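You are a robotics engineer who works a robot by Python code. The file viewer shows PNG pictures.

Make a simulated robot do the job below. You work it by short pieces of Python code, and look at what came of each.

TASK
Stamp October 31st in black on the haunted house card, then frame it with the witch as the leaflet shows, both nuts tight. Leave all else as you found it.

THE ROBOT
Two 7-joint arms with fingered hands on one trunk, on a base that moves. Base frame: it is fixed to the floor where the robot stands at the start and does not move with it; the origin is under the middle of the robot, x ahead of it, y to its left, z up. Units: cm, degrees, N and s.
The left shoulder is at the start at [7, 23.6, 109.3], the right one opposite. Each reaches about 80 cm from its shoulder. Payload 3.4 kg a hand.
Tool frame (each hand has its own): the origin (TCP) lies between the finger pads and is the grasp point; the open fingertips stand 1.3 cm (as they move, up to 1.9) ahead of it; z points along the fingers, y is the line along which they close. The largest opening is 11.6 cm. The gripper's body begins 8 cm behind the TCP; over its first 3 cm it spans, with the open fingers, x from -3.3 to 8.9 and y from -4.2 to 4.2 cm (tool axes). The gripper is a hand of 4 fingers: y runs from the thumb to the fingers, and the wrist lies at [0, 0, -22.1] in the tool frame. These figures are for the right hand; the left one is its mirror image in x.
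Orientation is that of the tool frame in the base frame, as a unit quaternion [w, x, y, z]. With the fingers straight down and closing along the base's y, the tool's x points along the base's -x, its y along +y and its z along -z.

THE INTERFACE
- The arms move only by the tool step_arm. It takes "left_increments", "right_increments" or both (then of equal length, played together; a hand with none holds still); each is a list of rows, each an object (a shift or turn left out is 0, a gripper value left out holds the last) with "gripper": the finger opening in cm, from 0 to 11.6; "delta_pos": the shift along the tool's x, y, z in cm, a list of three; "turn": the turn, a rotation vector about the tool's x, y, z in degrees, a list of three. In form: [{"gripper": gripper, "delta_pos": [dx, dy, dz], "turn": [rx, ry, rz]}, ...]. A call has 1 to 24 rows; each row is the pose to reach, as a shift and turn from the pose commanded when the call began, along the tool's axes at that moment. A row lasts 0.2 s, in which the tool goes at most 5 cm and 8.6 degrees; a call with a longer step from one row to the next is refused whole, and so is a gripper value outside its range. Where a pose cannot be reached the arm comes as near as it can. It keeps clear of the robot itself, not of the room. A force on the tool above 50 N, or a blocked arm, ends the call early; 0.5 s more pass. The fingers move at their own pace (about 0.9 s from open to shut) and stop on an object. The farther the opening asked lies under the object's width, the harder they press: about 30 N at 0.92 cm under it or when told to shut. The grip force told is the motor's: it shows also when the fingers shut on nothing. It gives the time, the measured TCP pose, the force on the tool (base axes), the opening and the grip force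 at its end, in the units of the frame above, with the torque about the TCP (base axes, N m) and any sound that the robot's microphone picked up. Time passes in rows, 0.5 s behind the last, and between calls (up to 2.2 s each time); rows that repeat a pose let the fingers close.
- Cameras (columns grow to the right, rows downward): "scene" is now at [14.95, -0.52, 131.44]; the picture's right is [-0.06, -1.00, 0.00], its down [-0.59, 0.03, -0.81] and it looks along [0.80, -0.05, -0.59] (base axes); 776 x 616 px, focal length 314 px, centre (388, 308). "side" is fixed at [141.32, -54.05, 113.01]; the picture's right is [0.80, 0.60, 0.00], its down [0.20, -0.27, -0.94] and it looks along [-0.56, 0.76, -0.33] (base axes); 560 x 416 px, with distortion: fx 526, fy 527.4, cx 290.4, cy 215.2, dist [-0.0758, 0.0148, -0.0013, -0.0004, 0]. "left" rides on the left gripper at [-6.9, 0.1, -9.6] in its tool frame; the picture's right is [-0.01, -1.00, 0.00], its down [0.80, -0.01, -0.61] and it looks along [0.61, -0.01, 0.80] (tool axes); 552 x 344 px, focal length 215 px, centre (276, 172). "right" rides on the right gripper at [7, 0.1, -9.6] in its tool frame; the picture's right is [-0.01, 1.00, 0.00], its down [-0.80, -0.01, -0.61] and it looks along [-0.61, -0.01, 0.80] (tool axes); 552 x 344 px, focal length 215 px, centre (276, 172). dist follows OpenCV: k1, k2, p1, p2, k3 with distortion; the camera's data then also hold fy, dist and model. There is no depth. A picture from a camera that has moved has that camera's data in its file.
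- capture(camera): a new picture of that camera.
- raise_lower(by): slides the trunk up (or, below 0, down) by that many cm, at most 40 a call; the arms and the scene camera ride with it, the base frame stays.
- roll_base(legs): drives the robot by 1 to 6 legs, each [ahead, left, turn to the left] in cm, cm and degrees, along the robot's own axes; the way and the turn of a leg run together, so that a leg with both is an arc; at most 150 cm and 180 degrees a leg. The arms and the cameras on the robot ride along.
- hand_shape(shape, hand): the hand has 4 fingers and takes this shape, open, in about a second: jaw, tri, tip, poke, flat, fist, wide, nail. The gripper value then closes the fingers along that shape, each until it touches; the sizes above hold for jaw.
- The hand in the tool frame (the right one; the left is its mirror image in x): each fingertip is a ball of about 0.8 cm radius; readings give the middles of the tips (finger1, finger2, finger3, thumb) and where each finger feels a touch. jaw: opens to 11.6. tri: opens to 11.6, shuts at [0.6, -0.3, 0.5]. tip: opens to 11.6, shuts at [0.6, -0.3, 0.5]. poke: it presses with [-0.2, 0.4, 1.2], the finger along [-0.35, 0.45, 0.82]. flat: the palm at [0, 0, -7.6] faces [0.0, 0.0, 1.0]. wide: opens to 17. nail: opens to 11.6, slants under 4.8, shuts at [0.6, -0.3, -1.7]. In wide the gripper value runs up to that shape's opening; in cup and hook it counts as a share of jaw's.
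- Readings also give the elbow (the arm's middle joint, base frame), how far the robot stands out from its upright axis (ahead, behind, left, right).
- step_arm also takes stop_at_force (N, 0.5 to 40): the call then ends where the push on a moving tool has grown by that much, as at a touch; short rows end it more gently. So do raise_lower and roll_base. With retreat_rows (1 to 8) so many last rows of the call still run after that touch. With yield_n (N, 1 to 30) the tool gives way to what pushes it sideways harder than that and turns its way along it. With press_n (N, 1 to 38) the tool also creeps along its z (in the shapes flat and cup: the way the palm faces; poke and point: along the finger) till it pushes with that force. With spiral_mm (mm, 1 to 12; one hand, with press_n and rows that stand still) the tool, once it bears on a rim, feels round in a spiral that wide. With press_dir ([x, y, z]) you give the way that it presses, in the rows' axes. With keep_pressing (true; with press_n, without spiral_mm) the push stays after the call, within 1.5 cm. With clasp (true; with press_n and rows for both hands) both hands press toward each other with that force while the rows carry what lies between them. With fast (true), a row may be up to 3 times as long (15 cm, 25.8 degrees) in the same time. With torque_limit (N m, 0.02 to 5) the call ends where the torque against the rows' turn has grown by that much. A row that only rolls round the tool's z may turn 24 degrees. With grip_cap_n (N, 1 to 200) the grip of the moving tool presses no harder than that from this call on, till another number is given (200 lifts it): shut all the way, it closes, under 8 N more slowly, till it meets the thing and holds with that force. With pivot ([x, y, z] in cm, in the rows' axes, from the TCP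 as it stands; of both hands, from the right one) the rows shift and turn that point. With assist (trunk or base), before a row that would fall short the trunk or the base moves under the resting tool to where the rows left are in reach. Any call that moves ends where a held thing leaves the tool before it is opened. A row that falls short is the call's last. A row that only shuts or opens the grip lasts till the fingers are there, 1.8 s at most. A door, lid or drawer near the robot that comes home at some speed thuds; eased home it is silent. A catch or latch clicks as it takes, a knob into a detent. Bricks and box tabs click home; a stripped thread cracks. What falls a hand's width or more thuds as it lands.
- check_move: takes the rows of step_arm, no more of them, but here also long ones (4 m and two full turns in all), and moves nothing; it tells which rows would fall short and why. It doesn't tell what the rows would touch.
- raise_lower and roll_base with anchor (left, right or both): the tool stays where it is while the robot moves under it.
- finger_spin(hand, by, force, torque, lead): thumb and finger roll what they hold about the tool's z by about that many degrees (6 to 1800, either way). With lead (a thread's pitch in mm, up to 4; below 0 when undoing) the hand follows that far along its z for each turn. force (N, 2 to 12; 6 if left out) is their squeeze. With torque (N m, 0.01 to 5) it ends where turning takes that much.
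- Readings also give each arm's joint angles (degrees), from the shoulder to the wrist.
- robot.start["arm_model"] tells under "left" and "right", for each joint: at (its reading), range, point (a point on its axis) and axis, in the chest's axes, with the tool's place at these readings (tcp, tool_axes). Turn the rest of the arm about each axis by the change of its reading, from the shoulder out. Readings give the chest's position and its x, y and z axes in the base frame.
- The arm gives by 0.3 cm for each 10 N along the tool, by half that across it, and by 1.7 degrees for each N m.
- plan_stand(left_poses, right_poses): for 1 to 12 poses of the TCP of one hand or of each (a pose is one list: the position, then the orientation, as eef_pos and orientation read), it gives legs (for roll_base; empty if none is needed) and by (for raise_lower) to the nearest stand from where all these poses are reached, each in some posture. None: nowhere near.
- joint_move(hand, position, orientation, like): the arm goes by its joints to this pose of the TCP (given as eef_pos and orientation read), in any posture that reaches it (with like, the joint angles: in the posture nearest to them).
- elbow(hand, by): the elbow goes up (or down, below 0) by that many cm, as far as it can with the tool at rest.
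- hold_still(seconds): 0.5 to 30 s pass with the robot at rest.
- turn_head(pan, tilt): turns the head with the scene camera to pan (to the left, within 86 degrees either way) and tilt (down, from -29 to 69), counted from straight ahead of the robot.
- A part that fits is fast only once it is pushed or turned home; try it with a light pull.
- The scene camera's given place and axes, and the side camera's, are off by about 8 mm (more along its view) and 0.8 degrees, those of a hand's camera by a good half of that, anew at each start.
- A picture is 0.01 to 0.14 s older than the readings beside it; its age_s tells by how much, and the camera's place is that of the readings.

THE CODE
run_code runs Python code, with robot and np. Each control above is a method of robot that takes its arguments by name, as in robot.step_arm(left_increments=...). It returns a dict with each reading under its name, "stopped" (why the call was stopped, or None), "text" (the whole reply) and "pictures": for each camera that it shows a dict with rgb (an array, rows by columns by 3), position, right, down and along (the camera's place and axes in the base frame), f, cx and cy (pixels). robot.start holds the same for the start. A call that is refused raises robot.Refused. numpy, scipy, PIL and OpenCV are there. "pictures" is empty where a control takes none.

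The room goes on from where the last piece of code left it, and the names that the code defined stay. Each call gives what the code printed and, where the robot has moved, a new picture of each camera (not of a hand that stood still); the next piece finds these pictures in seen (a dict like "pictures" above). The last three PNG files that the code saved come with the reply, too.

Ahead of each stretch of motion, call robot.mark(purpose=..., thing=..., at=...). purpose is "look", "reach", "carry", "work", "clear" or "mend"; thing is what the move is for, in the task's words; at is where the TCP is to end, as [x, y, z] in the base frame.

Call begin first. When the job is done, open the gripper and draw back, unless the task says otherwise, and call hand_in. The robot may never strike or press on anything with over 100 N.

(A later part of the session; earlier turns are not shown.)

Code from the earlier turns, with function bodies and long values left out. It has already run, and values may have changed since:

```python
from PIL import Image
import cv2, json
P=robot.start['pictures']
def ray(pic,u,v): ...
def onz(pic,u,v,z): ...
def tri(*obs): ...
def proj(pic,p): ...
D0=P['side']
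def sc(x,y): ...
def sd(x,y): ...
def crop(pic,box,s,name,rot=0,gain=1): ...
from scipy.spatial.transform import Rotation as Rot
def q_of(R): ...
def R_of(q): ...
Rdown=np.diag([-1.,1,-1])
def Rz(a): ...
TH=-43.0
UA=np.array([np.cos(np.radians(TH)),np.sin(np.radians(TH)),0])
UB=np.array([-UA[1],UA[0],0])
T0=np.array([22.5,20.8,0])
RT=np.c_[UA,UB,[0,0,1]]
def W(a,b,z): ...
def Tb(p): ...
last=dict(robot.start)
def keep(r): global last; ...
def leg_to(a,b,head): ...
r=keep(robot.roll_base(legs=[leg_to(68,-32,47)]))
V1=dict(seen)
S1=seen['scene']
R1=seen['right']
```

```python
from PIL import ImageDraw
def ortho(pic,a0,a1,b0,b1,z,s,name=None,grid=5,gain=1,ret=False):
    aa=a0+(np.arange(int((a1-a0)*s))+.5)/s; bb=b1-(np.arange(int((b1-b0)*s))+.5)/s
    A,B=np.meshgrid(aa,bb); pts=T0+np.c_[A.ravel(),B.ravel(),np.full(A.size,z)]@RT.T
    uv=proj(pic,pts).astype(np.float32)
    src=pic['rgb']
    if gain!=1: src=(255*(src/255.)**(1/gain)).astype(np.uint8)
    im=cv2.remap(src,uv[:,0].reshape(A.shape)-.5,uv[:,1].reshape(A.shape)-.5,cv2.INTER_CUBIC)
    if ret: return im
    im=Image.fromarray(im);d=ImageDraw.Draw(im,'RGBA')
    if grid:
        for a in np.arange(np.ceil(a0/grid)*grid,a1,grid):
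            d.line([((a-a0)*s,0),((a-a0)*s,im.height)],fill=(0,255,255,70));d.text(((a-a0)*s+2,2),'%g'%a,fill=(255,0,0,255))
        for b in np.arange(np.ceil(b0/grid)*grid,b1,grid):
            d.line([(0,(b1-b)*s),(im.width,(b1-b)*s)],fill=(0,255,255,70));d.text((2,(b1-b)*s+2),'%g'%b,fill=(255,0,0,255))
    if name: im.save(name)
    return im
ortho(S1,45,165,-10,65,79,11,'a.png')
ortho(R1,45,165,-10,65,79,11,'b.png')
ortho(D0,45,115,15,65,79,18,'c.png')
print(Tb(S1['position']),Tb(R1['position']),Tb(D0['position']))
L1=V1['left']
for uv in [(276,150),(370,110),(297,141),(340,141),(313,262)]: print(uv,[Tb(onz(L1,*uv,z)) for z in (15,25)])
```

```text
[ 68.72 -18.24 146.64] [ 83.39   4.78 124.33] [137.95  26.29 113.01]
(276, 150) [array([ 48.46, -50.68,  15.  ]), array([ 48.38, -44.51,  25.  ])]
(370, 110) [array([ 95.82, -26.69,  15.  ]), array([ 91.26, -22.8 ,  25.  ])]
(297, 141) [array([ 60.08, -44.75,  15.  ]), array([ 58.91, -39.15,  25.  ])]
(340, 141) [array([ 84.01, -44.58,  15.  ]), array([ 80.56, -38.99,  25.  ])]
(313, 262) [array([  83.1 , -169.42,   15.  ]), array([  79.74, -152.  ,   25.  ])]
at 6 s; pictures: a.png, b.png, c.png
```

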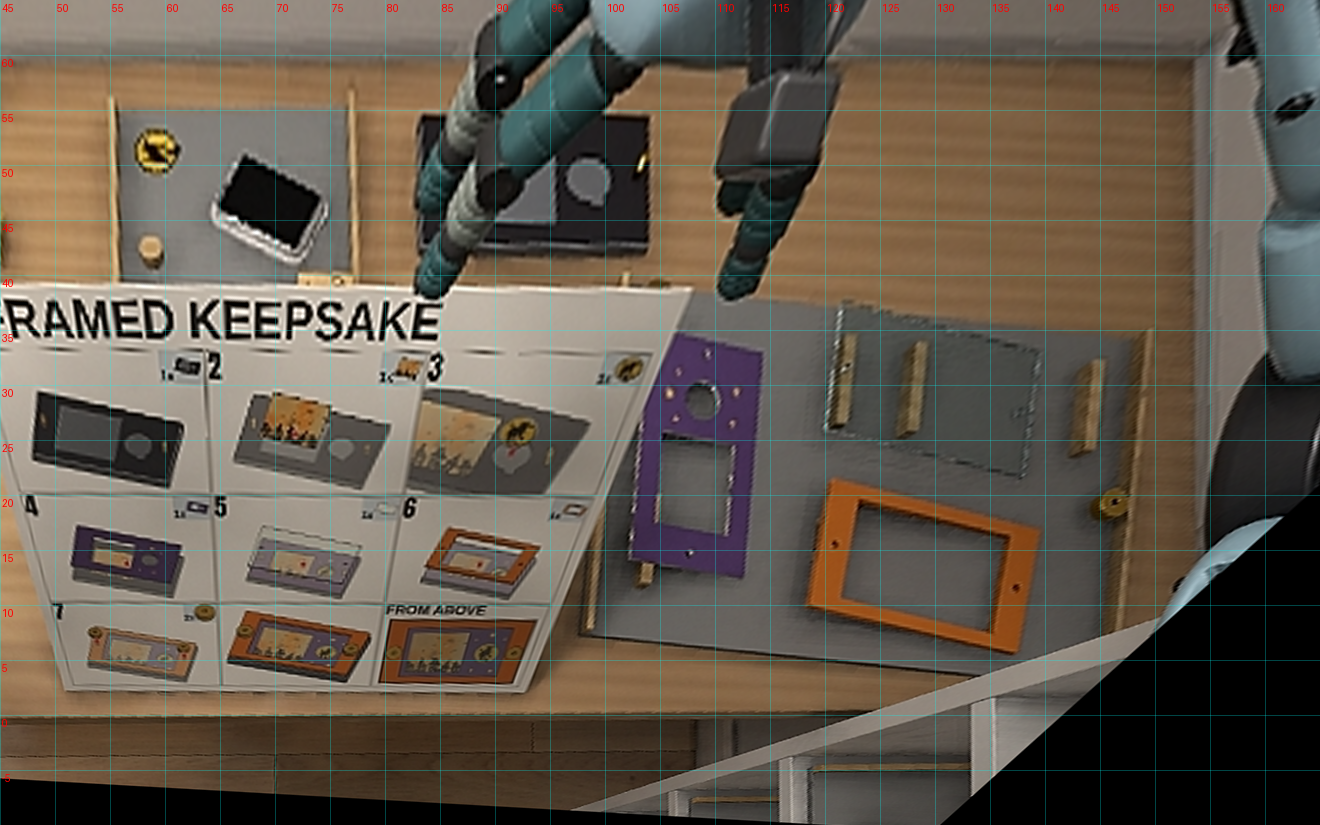

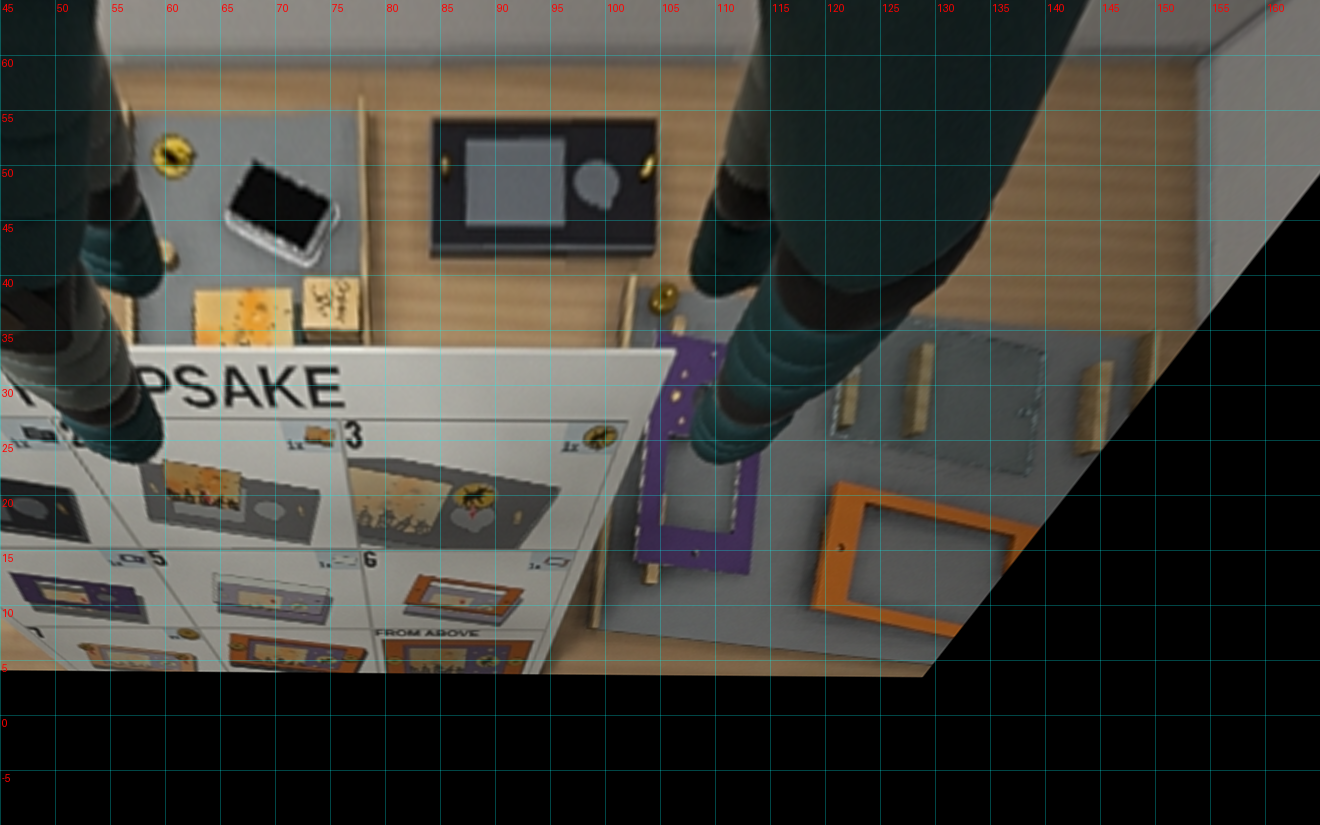

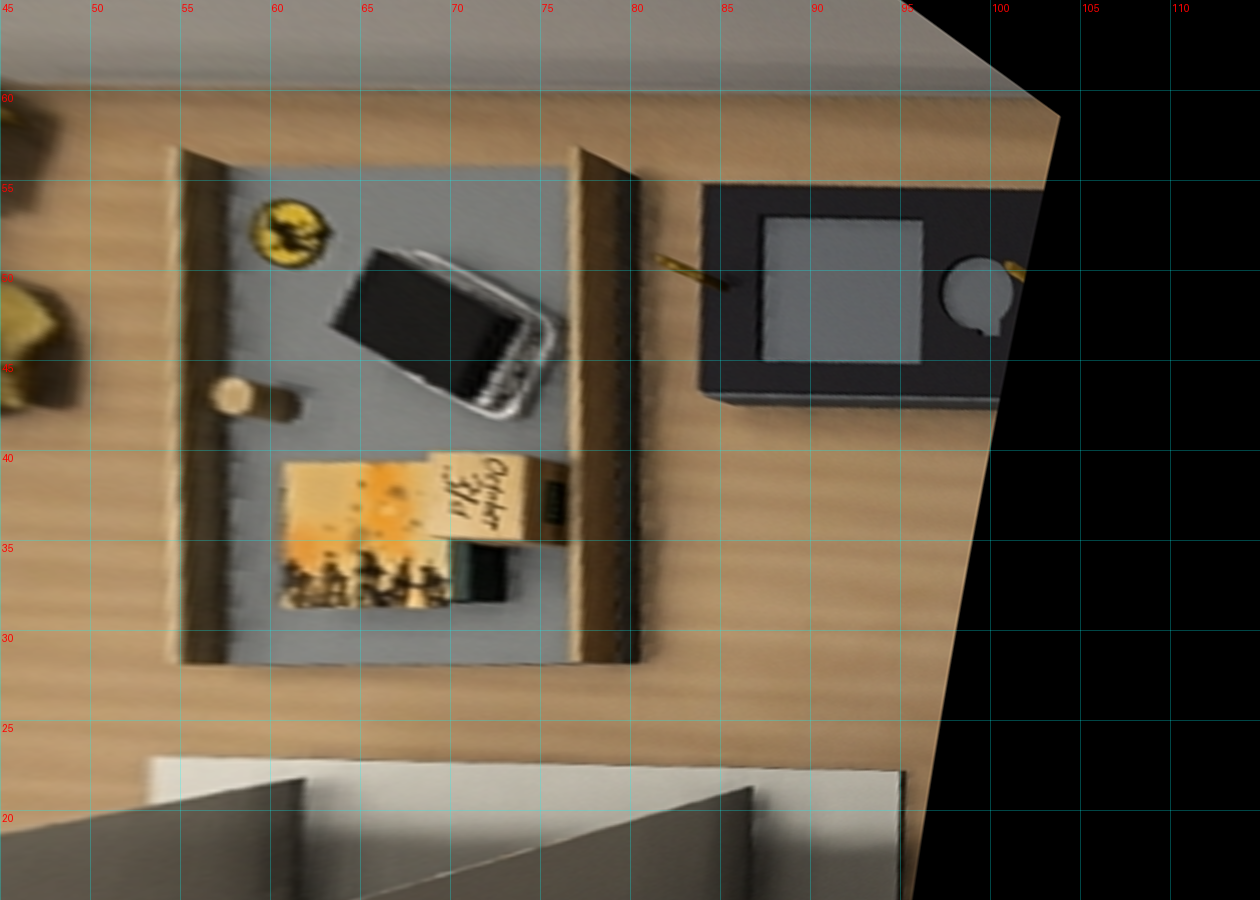

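```python
from scipy.optimize import least_squares
AM=robot.start['arm_model']
def fk(hand,q,chest_p,chest_R):
    m=AM[hand];R=np.eye(3);t=np.zeros(3);pts=[]
    for i in range(7):
        p=np.array(m['point'][i]);ax=np.array(m['axis'][i]);ax=ax/np.linalg.norm(ax)
        pts.append(R@p+t)
        Ri=Rot.from_rotvec(ax*np.radians(q[i]-m['at'][i])).as_matrix()
        t=t+R@(p-Ri@p);R=R@Ri
    tcp=R@np.array(m['tcp'])+t;Rt=R@np.array(m['tool_axes']).T
    return chest_p+chest_R@tcp,chest_R@Rt,chest_p+np.array(pts)@chest_R.T
def Rpsi(psi): return Rz(TH+90+psi)@Rdown
def chest(a,b,dh,z): return W(a,b,z),Rz(TH+90+dh)
def ik(hand,p,R,ch,q0,ez=None):
    lo,hi=np.array(AM[hand]['range']).T
    def f(q):
        t,Rt,pts=fk(hand,q,*ch)
        e=[t-p,20*Rot.from_matrix(Rt@R.T).as_rotvec(),0.0005*(q-q0)]
        if ez is not None: e.append([0.05*(pts[3][2]-ez)])
        return np.concatenate(e)
    s=least_squares(f,np.clip(q0,lo+.1,hi-.1),bounds=(lo,hi));t,Rt,pts=fk(hand,s.x,*ch)
    return s.x,np.linalg.norm(t-p),pts
def clear(pts):
    P_=Tb(pts);best=99
    for A,B in ((P_[1],P_[3]),(P_[3],P_[5])):
        for s in np.linspace(0,1,15):
            p=A+(B-A)*s; c=np.array([np.clip(p[0],51,95),18,104.4]); best=min(best,np.linalg.norm(p-c))
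    return best
q0=np.array(last['right_joint angles'])
print(fk('right',q0,np.array(last['chest position']),np.array(last['chest axes']).T)[0],fk('right',q0,np.array(last['chest position']),np.array(last['chest axes']))[0],last['right_eef_pos'])
ch=chest(58,-6,15,125)
for n,(a,b,z,psi) in dict(stamp=(75,37,80.5,90),pad=(70,46,81.5,150),prt=(67,36,82,180),card=(67,35,80,90),pock=(91.7,48.4,80,90),witch=(60.5,51.5,78.5,90),wp=(99.3,48.3,79.5,17)).items():
    for ez in (105,115,125):
        q,e,pts=ik('right',W(a,b,z),Rpsi(psi),ch,np.array([70,30,-60,60,-60,70,60.]),ez)
        print(n,ez,q.round(),round(e,2),Tb(pts[3]),round(clear(pts),1))
print(Tb(onz(D0,44,112,95)),Tb(onz(D0,44,112,100)))
```

```text
[ 91.32 -27.63 114.88] [ 69.12 -92.49 114.96] [91.66, -27.55, 114.84]
stamp 105 [   3.   45.  -26.  110. -139.   90.   47.] 0.0 [ 96.    15.03 105.05] 0.3
stamp 115 [  44.   64.  -79.  110. -120.   69.   64.] 0.0 [ 98.95  22.76 115.01] 11.2
stamp 125 [  97.   52. -143.  110. -105.   44.   76.] 0.0 [ 94.35  29.45 124.96] 17.5
pad 105 [  27.   34.  -37.   87. -138.   91.  -17.] 0.0 [ 89.34  22.49 105.07] 4.0
pad 115 [  60.   48.  -87.   87. -110.   70.   -3.] 0.0 [ 92.25  28.55 115.01] 14.0
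pad 125 [  95.   36. -139.   87.  -81.   45.    0.] 0.0 [ 87.34  32.81 124.95] 20.6
prt 105 [  19.   41.  -45.  110. -138.   92.  -29.] 0.0 [ 92.73  19.69 105.06] 1.8
prt 115 [  58.   52.  -92.  110. -118.   72.  -13.] 0.0 [ 94.12  27.32 115.01] 13.6
prt 125 [  95.   40. -137.  109. -103.   48.   -2.] 0.0 [ 88.93  32.25 124.97] 17.7
card 105 [  18.   42.  -48.  109. -139.   89.   63.] 0.0 [ 93.01  19.36 105.04] 1.5
card 115 [  60.   51.  -98.  109. -120.   68.   80.] 0.0 [ 93.65  27.64 114.99] 13.6
card 125 [  95.   36. -142.  108. -104.   43.   92.] 0.0 [ 87.1   32.88 124.96] 16.7
pock 105 [  12.   40.   -3.   75. -140.   89.    8.] 0.0 [ 94.08  18.15 105.08] 0.7
pock 115 [  38.   65.  -61.   75. -105.   66.   22.] 0.0 [ 99.6   21.93 115.03] 12.0
pock 125 [  95.   58. -147.   75.  -67.   41.   20.] 0.0 [ 96.47  27.87 124.16] 20.1
witch 105 [  38.    5.  -26.   52. -160.   86.   32.] 0.0 [ 75.47  25.35 105.25] 5.9
witch 115 [  69.   20. -103.   52.  -94.   62.   50.] 0.0 [ 79.21  32.18 114.99] 15.0
witch 125 [  86.    9. -147.   52.  -49.   45.   43.] 0.01 [ 74.53  33.36 120.75] 18.6
wp 105 [  13.   38.    9.   64. -146.   88.   66.] 0.0 [ 93.82  18.51 105.09] 0.9
wp 115 [  32.   67.  -54.   64. -100.   65.   81.] 0.0 [100.32  20.93 115.04] 12.0
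wp 125 [  91.   61. -147.   64.  -57.   42.   75.] 0.0 [ 97.84  26.59 123.  ] 19.4
[ 3.53 -9.55 95.  ] [ 40.85   0.4  100.  ]
at 6 s; pictures: none, as the robot has not moved
```

```python
def mark(p,t,at): robot.mark(purpose=p,thing=t,at=[round(float(x),1) for x in W(*at)])
def st(hand='right'):
    R=RT.T@R_of(last[hand+'_orientation'])
    e=Rot.from_matrix(R@(Rz(90)@Rdown).T).as_euler('ZYX',degrees=True)
    print(hand,'t',last['time'],'tcp',Tb(last[hand+'_eef_pos']),'psi,tilts',e,'w',last[hand+'_width'],'grip',last[hand+'_finger_force'],'F',np.array(last[hand+'_wrist_force'])@RT,'T',np.array(last[hand+'_torque'])@RT,'\n   elbow',Tb(last[hand+'_elbow']),'q',np.array(last[hand+'_joint angles']),'chest',Tb(last['chest position']),'stopped',last['stopped'])
mark('reach','October 31st stamp',(61,41,115))
r=keep(robot.roll_base(legs=[leg_to(58,-6,62)]));print(r['text'])
r=keep(robot.turn_head(pan=-35,tilt=58))
st();st('left')
```

```text
time: 8.6
left_eef_pos: [62.61, 22.77, 110.77]
left_orientation: [0.0, -0.51, 0.86, -0.001]
left_wrist_force: [0.9, 0.0, -0.7]
left_torque: [-0.03, -0.03, -0.02]
left_width: 11.58
left_finger_force: 0.0
left_shape: jaw
left_fingertips: [[-1.81, 6.64, 0.49], [1.93, 6.57, 0.53], [1.93, -6.64, 0.56], [-1.96, -6.59, 0.45]]
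left_joint angles: [71.2, 51.6, -52.4, 118.8, -89.7, 115.3, -26.6]
left_elbow: [34.68, 20.46, 120.2]
right_eef_pos: [95.8, 9.29, 114.65]
right_orientation: [-0.002, -0.509, 0.861, -0.003]
right_wrist_force: [-0.5, -0.5, -0.3]
right_torque: [-0.01, 0.0, -0.01]
right_width: 11.61
right_finger_force: 0.1
right_shape: jaw
right_fingertips: [[1.96, 6.62, 0.5], [-1.94, 6.54, 0.48], [-1.89, -6.55, 0.5], [1.84, -6.58, 0.52]]
right_joint angles: [85.0, 38.5, -61.6, 103.5, -88.1, 115.4, 154.4]
right_elbow: [109.26, -15.31, 123.66]
trunk travel left (down, up): [-75.2, 18.8]
robot x, y, heading: [61.56, -23.11, 61.5]
stands out: [50.4, 26.3, 51.2, 45.9]
chest position: [61.24, -22.29, 124.45]
chest axes: [[0.4798, 0.8774, -0.0058], [-0.8774, 0.4798, -0.0014], [0.0016, 0.0057, 1.0]]
head pan, tilt: [-3.2, 36.1]
right t 10.0 tcp [ 61.57  41.46 114.66] psi,tilts [14.18 -0.14 -0.22] w 11.61 grip 0.2 F [ 0.71 -0.02  0.1 ] T [-0.01  0.02  0.  ] 
   elbow [ 88.08  32.76 123.66] q [ 85.   38.3 -61.7 103.  -88.3 115.3 154. ] chest [ 57.95  -5.5  124.48] stopped None
left t 10.0 tcp [ 28.28  28.56 110.83] psi,tilts [14.34 -0.1  -0.06] w 11.58 grip 0.0 F [ 1.06 -0.11 -0.3 ] T [-0.   -0.01 -0.03] 
   elbow [  9.75   7.93 119.83] q [ 71.2  51.3 -52.5 118.3 -90.  115.2 -26.9] chest [ 57.95  -5.5  124.48] stopped None
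at 10 s; pictures: scene, right, left, side
```

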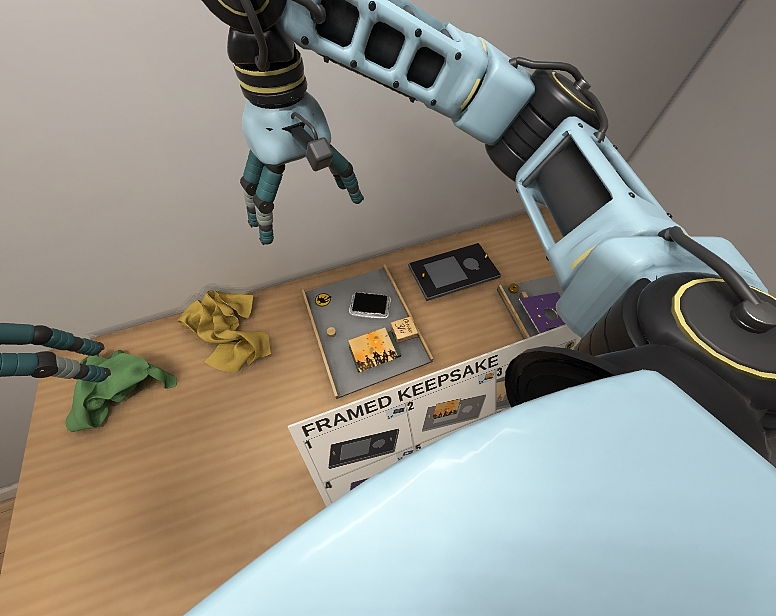

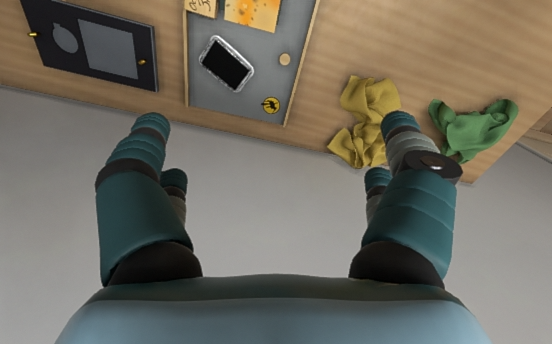

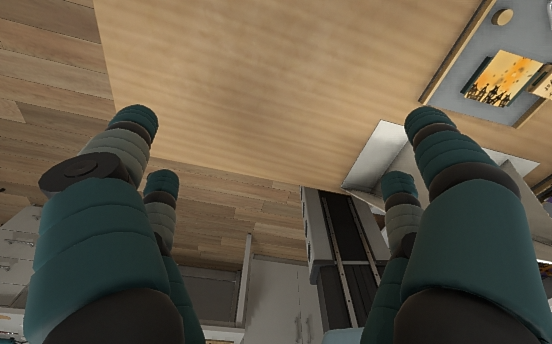

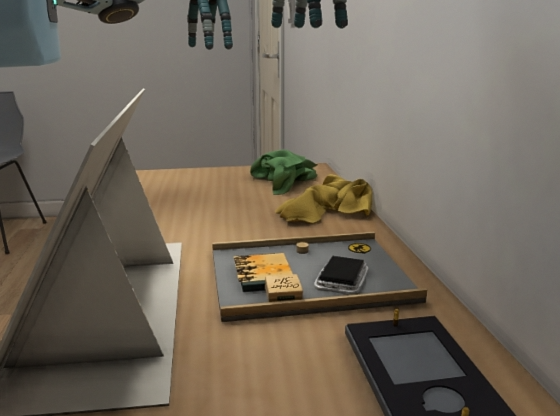

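```python
V2=dict(seen);S2=V2['scene'];R2=V2['right'];L2=V2['left']
crop(S2,(295,235,545,405),5.5,'a.png')
crop(R2,(10,0,330,135),4.5,'b.png',180)
crop(V2['side'],(205,225,385,325),8,'c.png')
```

```text
at 10 s; pictures: a.png, b.png, c.png
```

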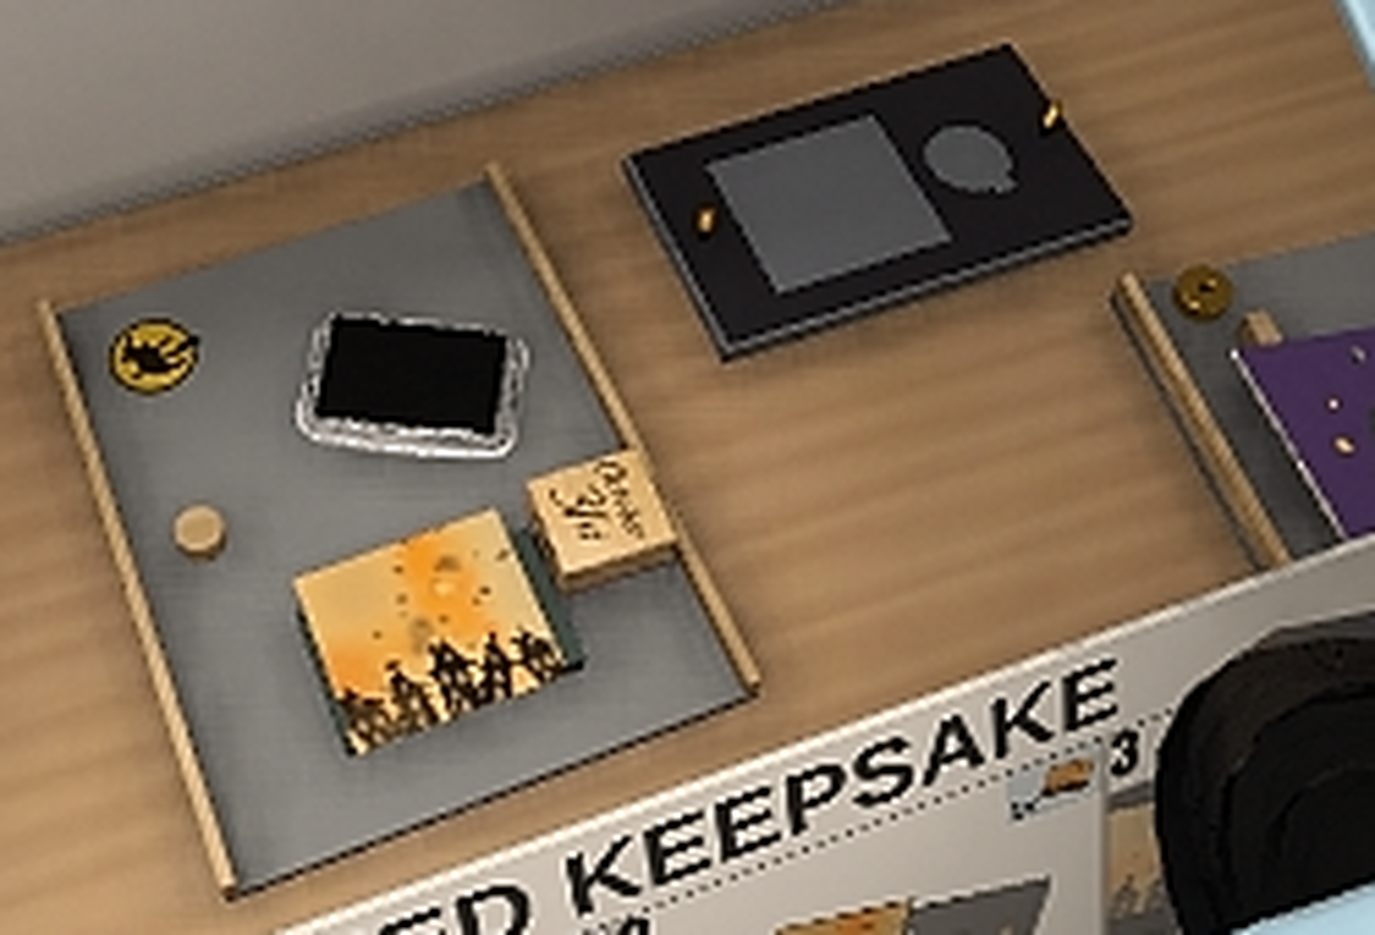

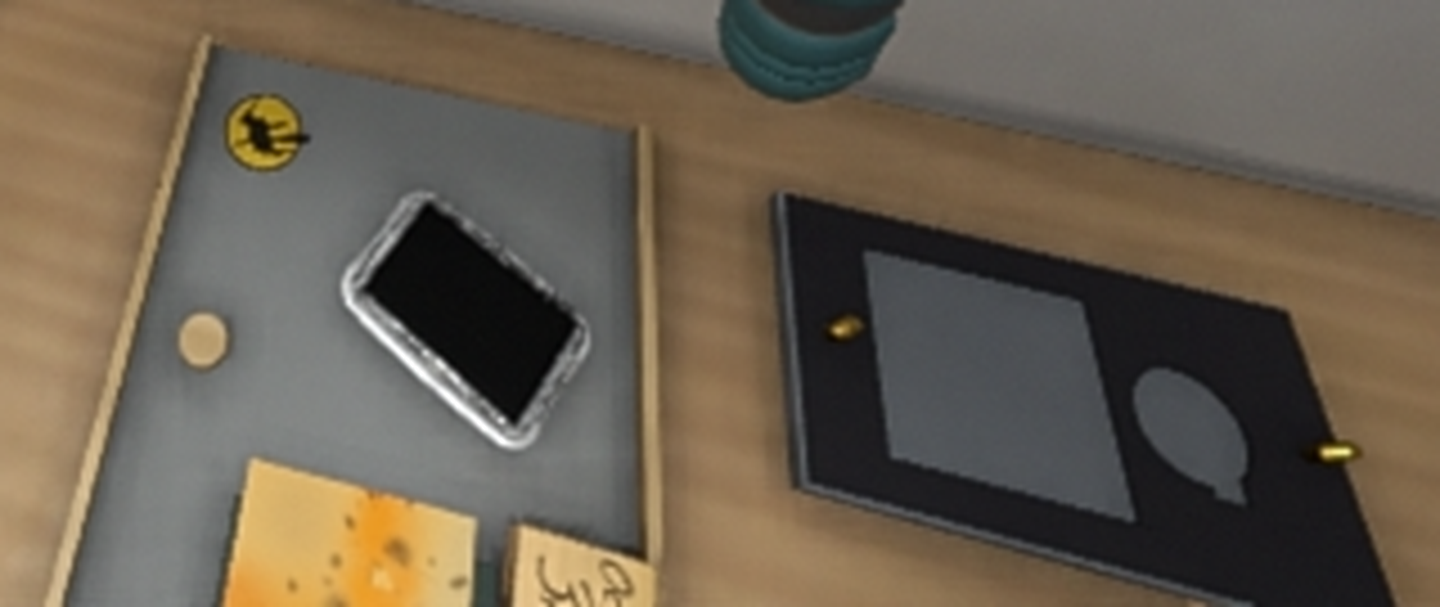

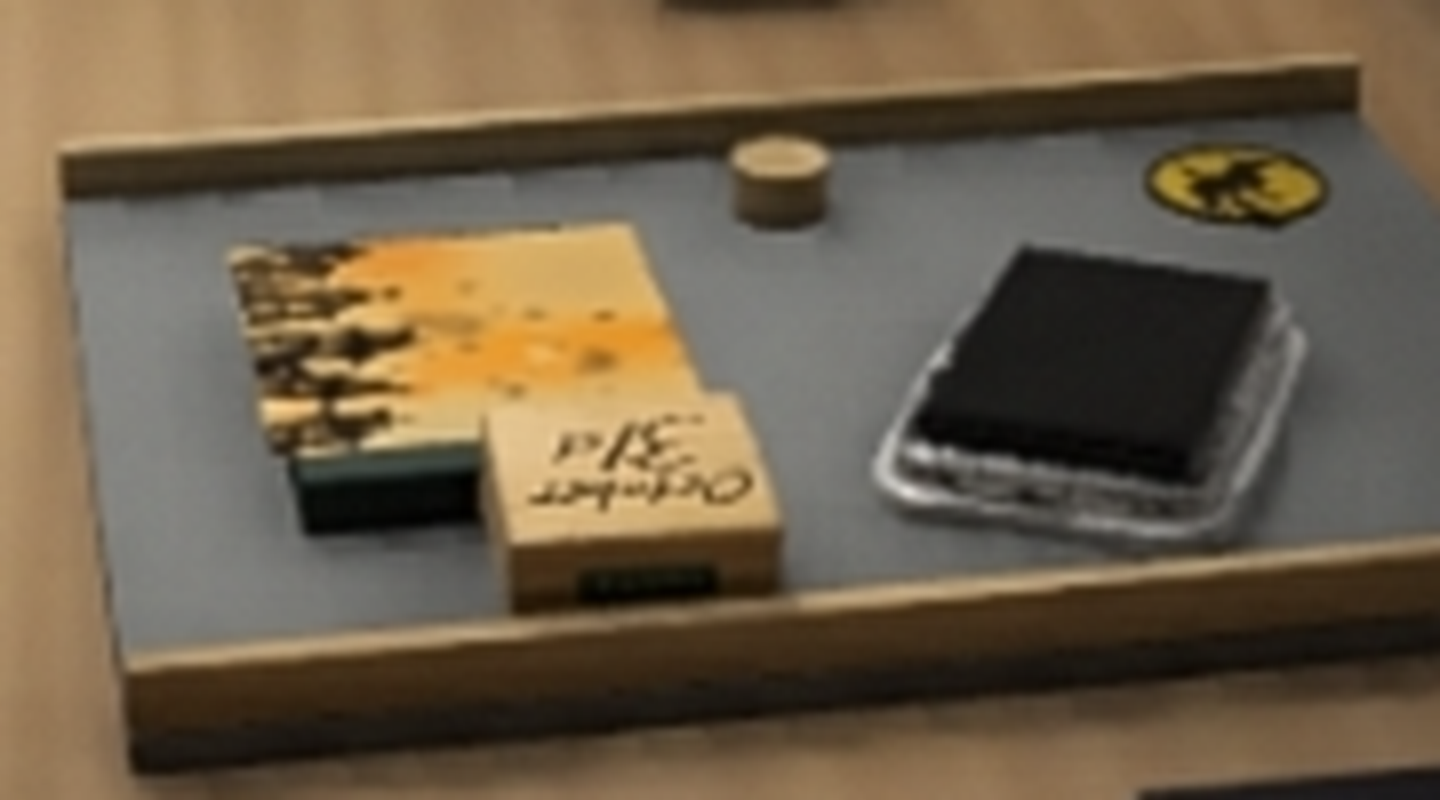

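```python
from scipy.spatial.transform import Slerp
CMD={}
for h in ('left','right'): CMD[h]=[np.array(last[h+'_eef_pos'],float),R_of(last[h+'_orientation']),11.6]
def resync(h): CMD[h][0]=np.array(last[h+'_eef_pos'],float);CMD[h][1]=R_of(last[h+'_orientation'])
def rows_for(h,wps,vmax=4.5,wmax=8.0,hold=0,ease=True):
    # wps: list of (pos_table, psi or R(base), grip or None)
    p0,R0,g0=CMD[h];Ps=[p0];Rs=[R0];Gs=[g0];cost=[0]
    for p,o,g,*v in wps:
        R=Rpsi(o) if np.isscalar(o) else o;p=W(*p);g=Gs[-1] if g is None else g
        vv=v[0] if v else vmax
        c=max(np.linalg.norm(p-Ps[-1])/vv,np.degrees(Rot.from_matrix(R@Rs[-1].T).magnitude())/wmax,1e-3)
        Ps.append(p);Rs.append(R);Gs.append(g);cost.append(cost[-1]+c)
    n=max(1,int(np.ceil(cost[-1]-1e-6)));sl=Slerp(cost,Rot.from_matrix(Rs));Ps=np.array(Ps)
    ts=list(np.arange(1,n+1)/n*cost[-1]);ts[-1]=cost[-1]
    ts+= [cost[-1]]*hold
    rows=[]
    for t in ts:
        p=np.array([np.interp(t,cost,Ps[:,i]) for i in range(3)]);R=sl(t).as_matrix()
        rows.append(dict(gripper=float(np.interp(t,cost,Gs)),delta_pos=[float(x) for x in R0.T@(p-p0)],turn=[float(x) for x in Rot.from_matrix(R0.T@R).as_rotvec(degrees=True)]))
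    return rows,[Ps[-1],Rs[-1],Gs[-1]]
def go(wps,h='right',vmax=4.5,wmax=8.0,hold=0,show=True,**kw):
    rows,end=rows_for(h,wps,vmax,wmax,hold)
    r=keep(robot.step_arm(**{h+'_increments':rows},**kw))
    CMD[h]=end
    if r['stopped'] or 'press_n' in kw: resync(h)
    extra={k:v for k,v in r.items() if k not in robot.start}
    if show: st(h)
    if extra: print('  extra',extra)
    return r
def chk(wps,h='right',**k):
    rows,end=rows_for(h,wps,**k);r=robot.check_move(**{h+'_increments':rows});print(len(rows),r['text'])
chk([((74.5,37.3,92),90,8.0)])
```

```text
10 every row is in reach
right fingertips at the last pose, as now bent (base frame): [[99.4, -8.9, 91.5], [96.6, -6.3, 91.5], [105.6, 3.4, 91.5], [108.4, 0.8, 91.5]]
at 10 s; pictures: scene, side
```

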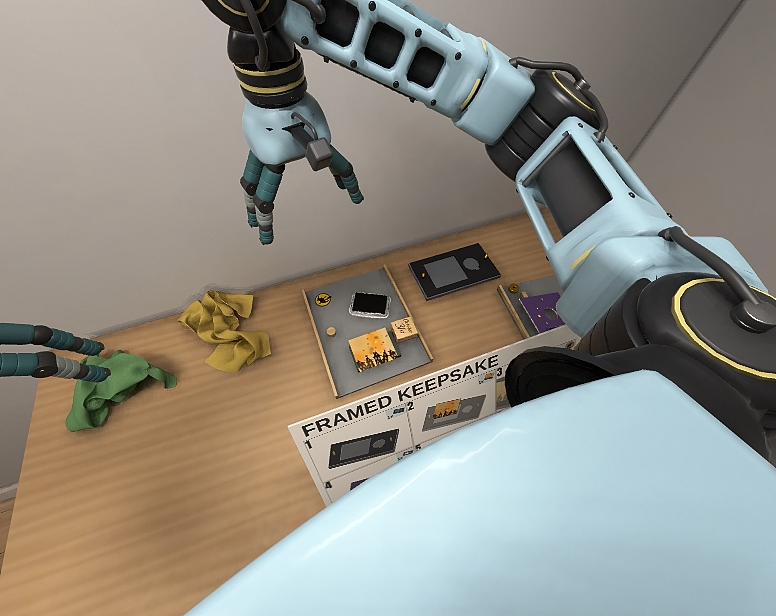

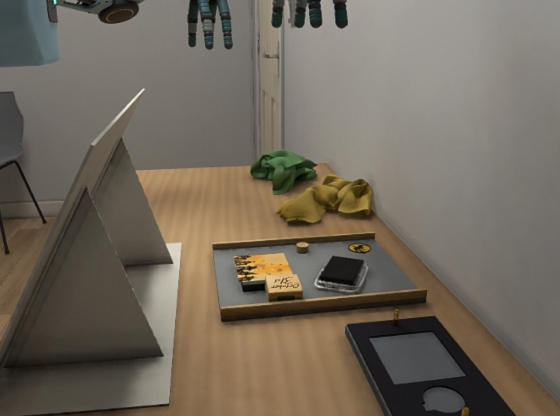

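```python
mark('reach','October 31st stamp',(74.5,37.3,101))
r=go([((74.5,37.3,101),90,8.0)])
```

```text
right t 13.5 tcp [ 74.72  37.31 101.05] psi,tilts [89.82 -0.13  0.3 ] w 8.03 grip 0.1 F [-0.31 -0.84  0.6 ] T [ 0.01 -0.04  0.  ] 
   elbow [101.68  22.58 122.74] q [ 73.8  74.5 -75.4 127.8 -94.   91.5  67.2] chest [ 58.    -5.52 124.83] stopped None
  extra {"right joints allow a turn about the tool's z of": [100.0, -230.0]}
at 14 s; pictures: scene, right, side
```

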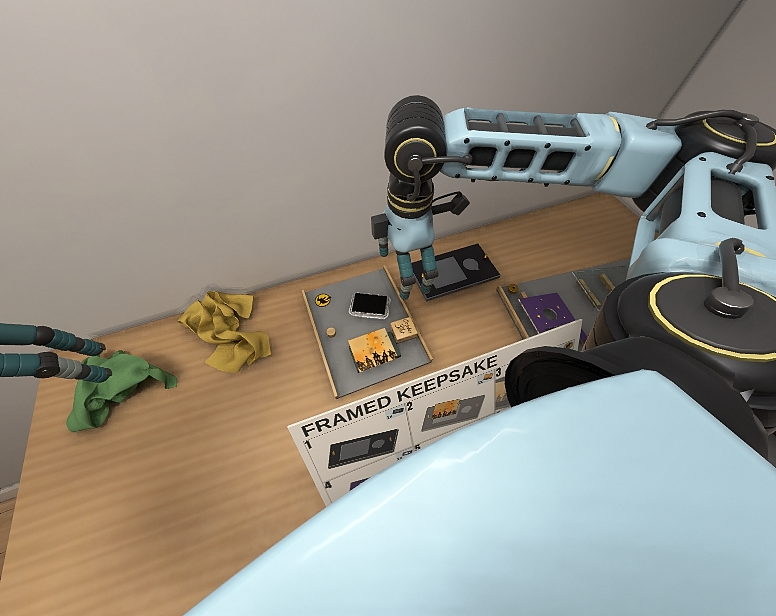

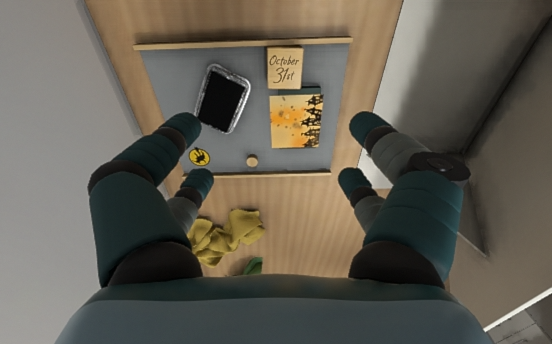

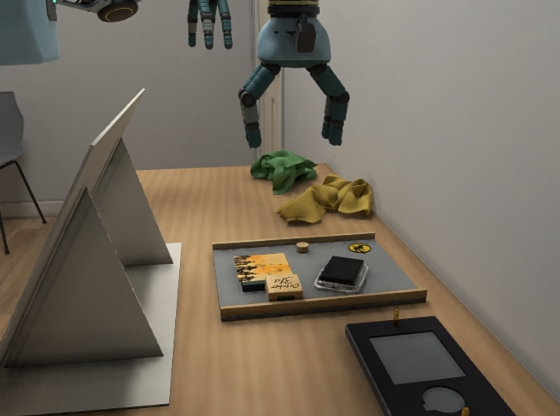

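```python
V3=dict(seen);R3=V3['right'];V3['pose']=(np.array(last['right_eef_pos']),R_of(last['right_orientation']))
for uv in [(267,48),(303,47),(302,88),(268,89)]: print(Tb(onz(R3,*uv,80.5)))
mark('reach','October 31st stamp',(74.9,37.0,88))
r=go([((74.9,37.0,88),90,7.0)])
```

```text
[77.67 38.37 80.5 ]
[77.71 33.99 80.5 ]
[72.87 33.83 80.5 ]
[72.81 38.43 80.5 ]
right t 14.9 tcp [74.91 37.07 88.14] psi,tilts [90.18  0.15  0.06] w 6.95 grip 0.0 F [-0.19  0.5   0.4 ] T [-0.01  0.05  0.01] 
   elbow [100.86  23.29 119.26] q [  64.    70.7  -88.8  121.2 -110.1   74.7   67.2] chest [ 58.    -5.56 124.4 ] stopped None
  extra {"right joints allow a turn about the tool's z of": [100.0, -240.0]}
at 15 s; pictures: scene, right, side
```

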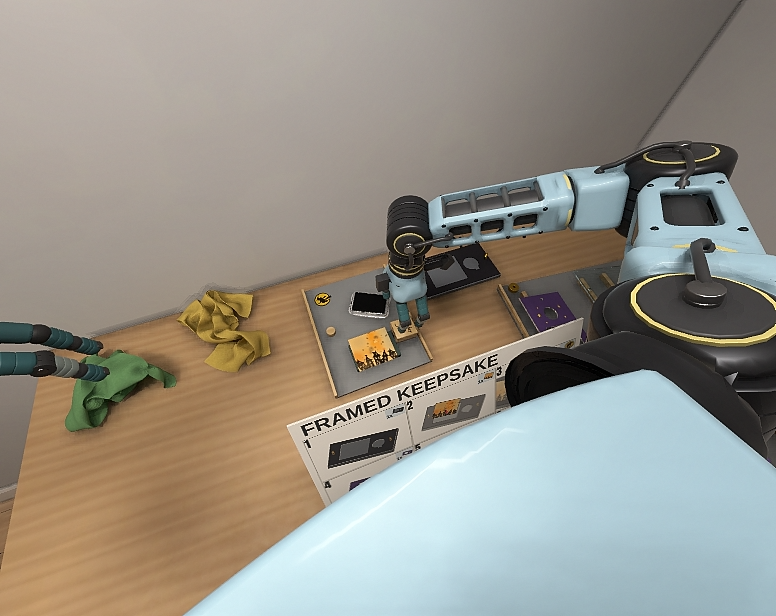

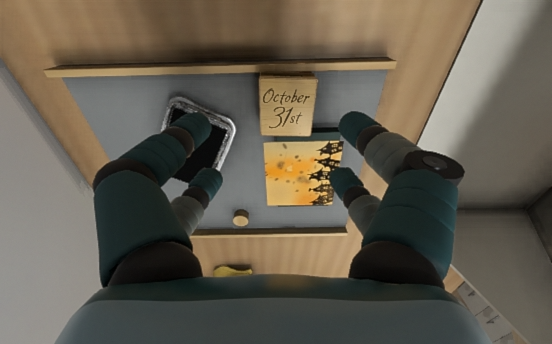

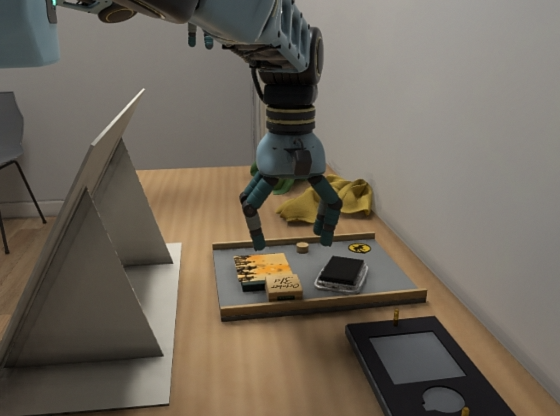

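```python
def snap(h='right'):
    V=dict(seen);V['pose']=(np.array(last[h+'_eef_pos']),R_of(last[h+'_orientation']));V['tips']=np.array(last[h+'_fingertips']);return V
V4=snap();R4=V4['right']
crop(R4,(150,60,370,230),6,'a.png')
crop(R3,(180,35,340,180),7,'b.png')
crop(R4,(30,40,410,250),3.6,'c.png')
print(V4['tips'])
```

```text
[[ 1.94  4.27  0.45]
 [-1.84  4.21  0.5 ]
 [-1.91 -4.26  0.56]
 [ 1.94 -4.34  0.48]]
at 15 s; pictures: a.png, b.png, c.png
```

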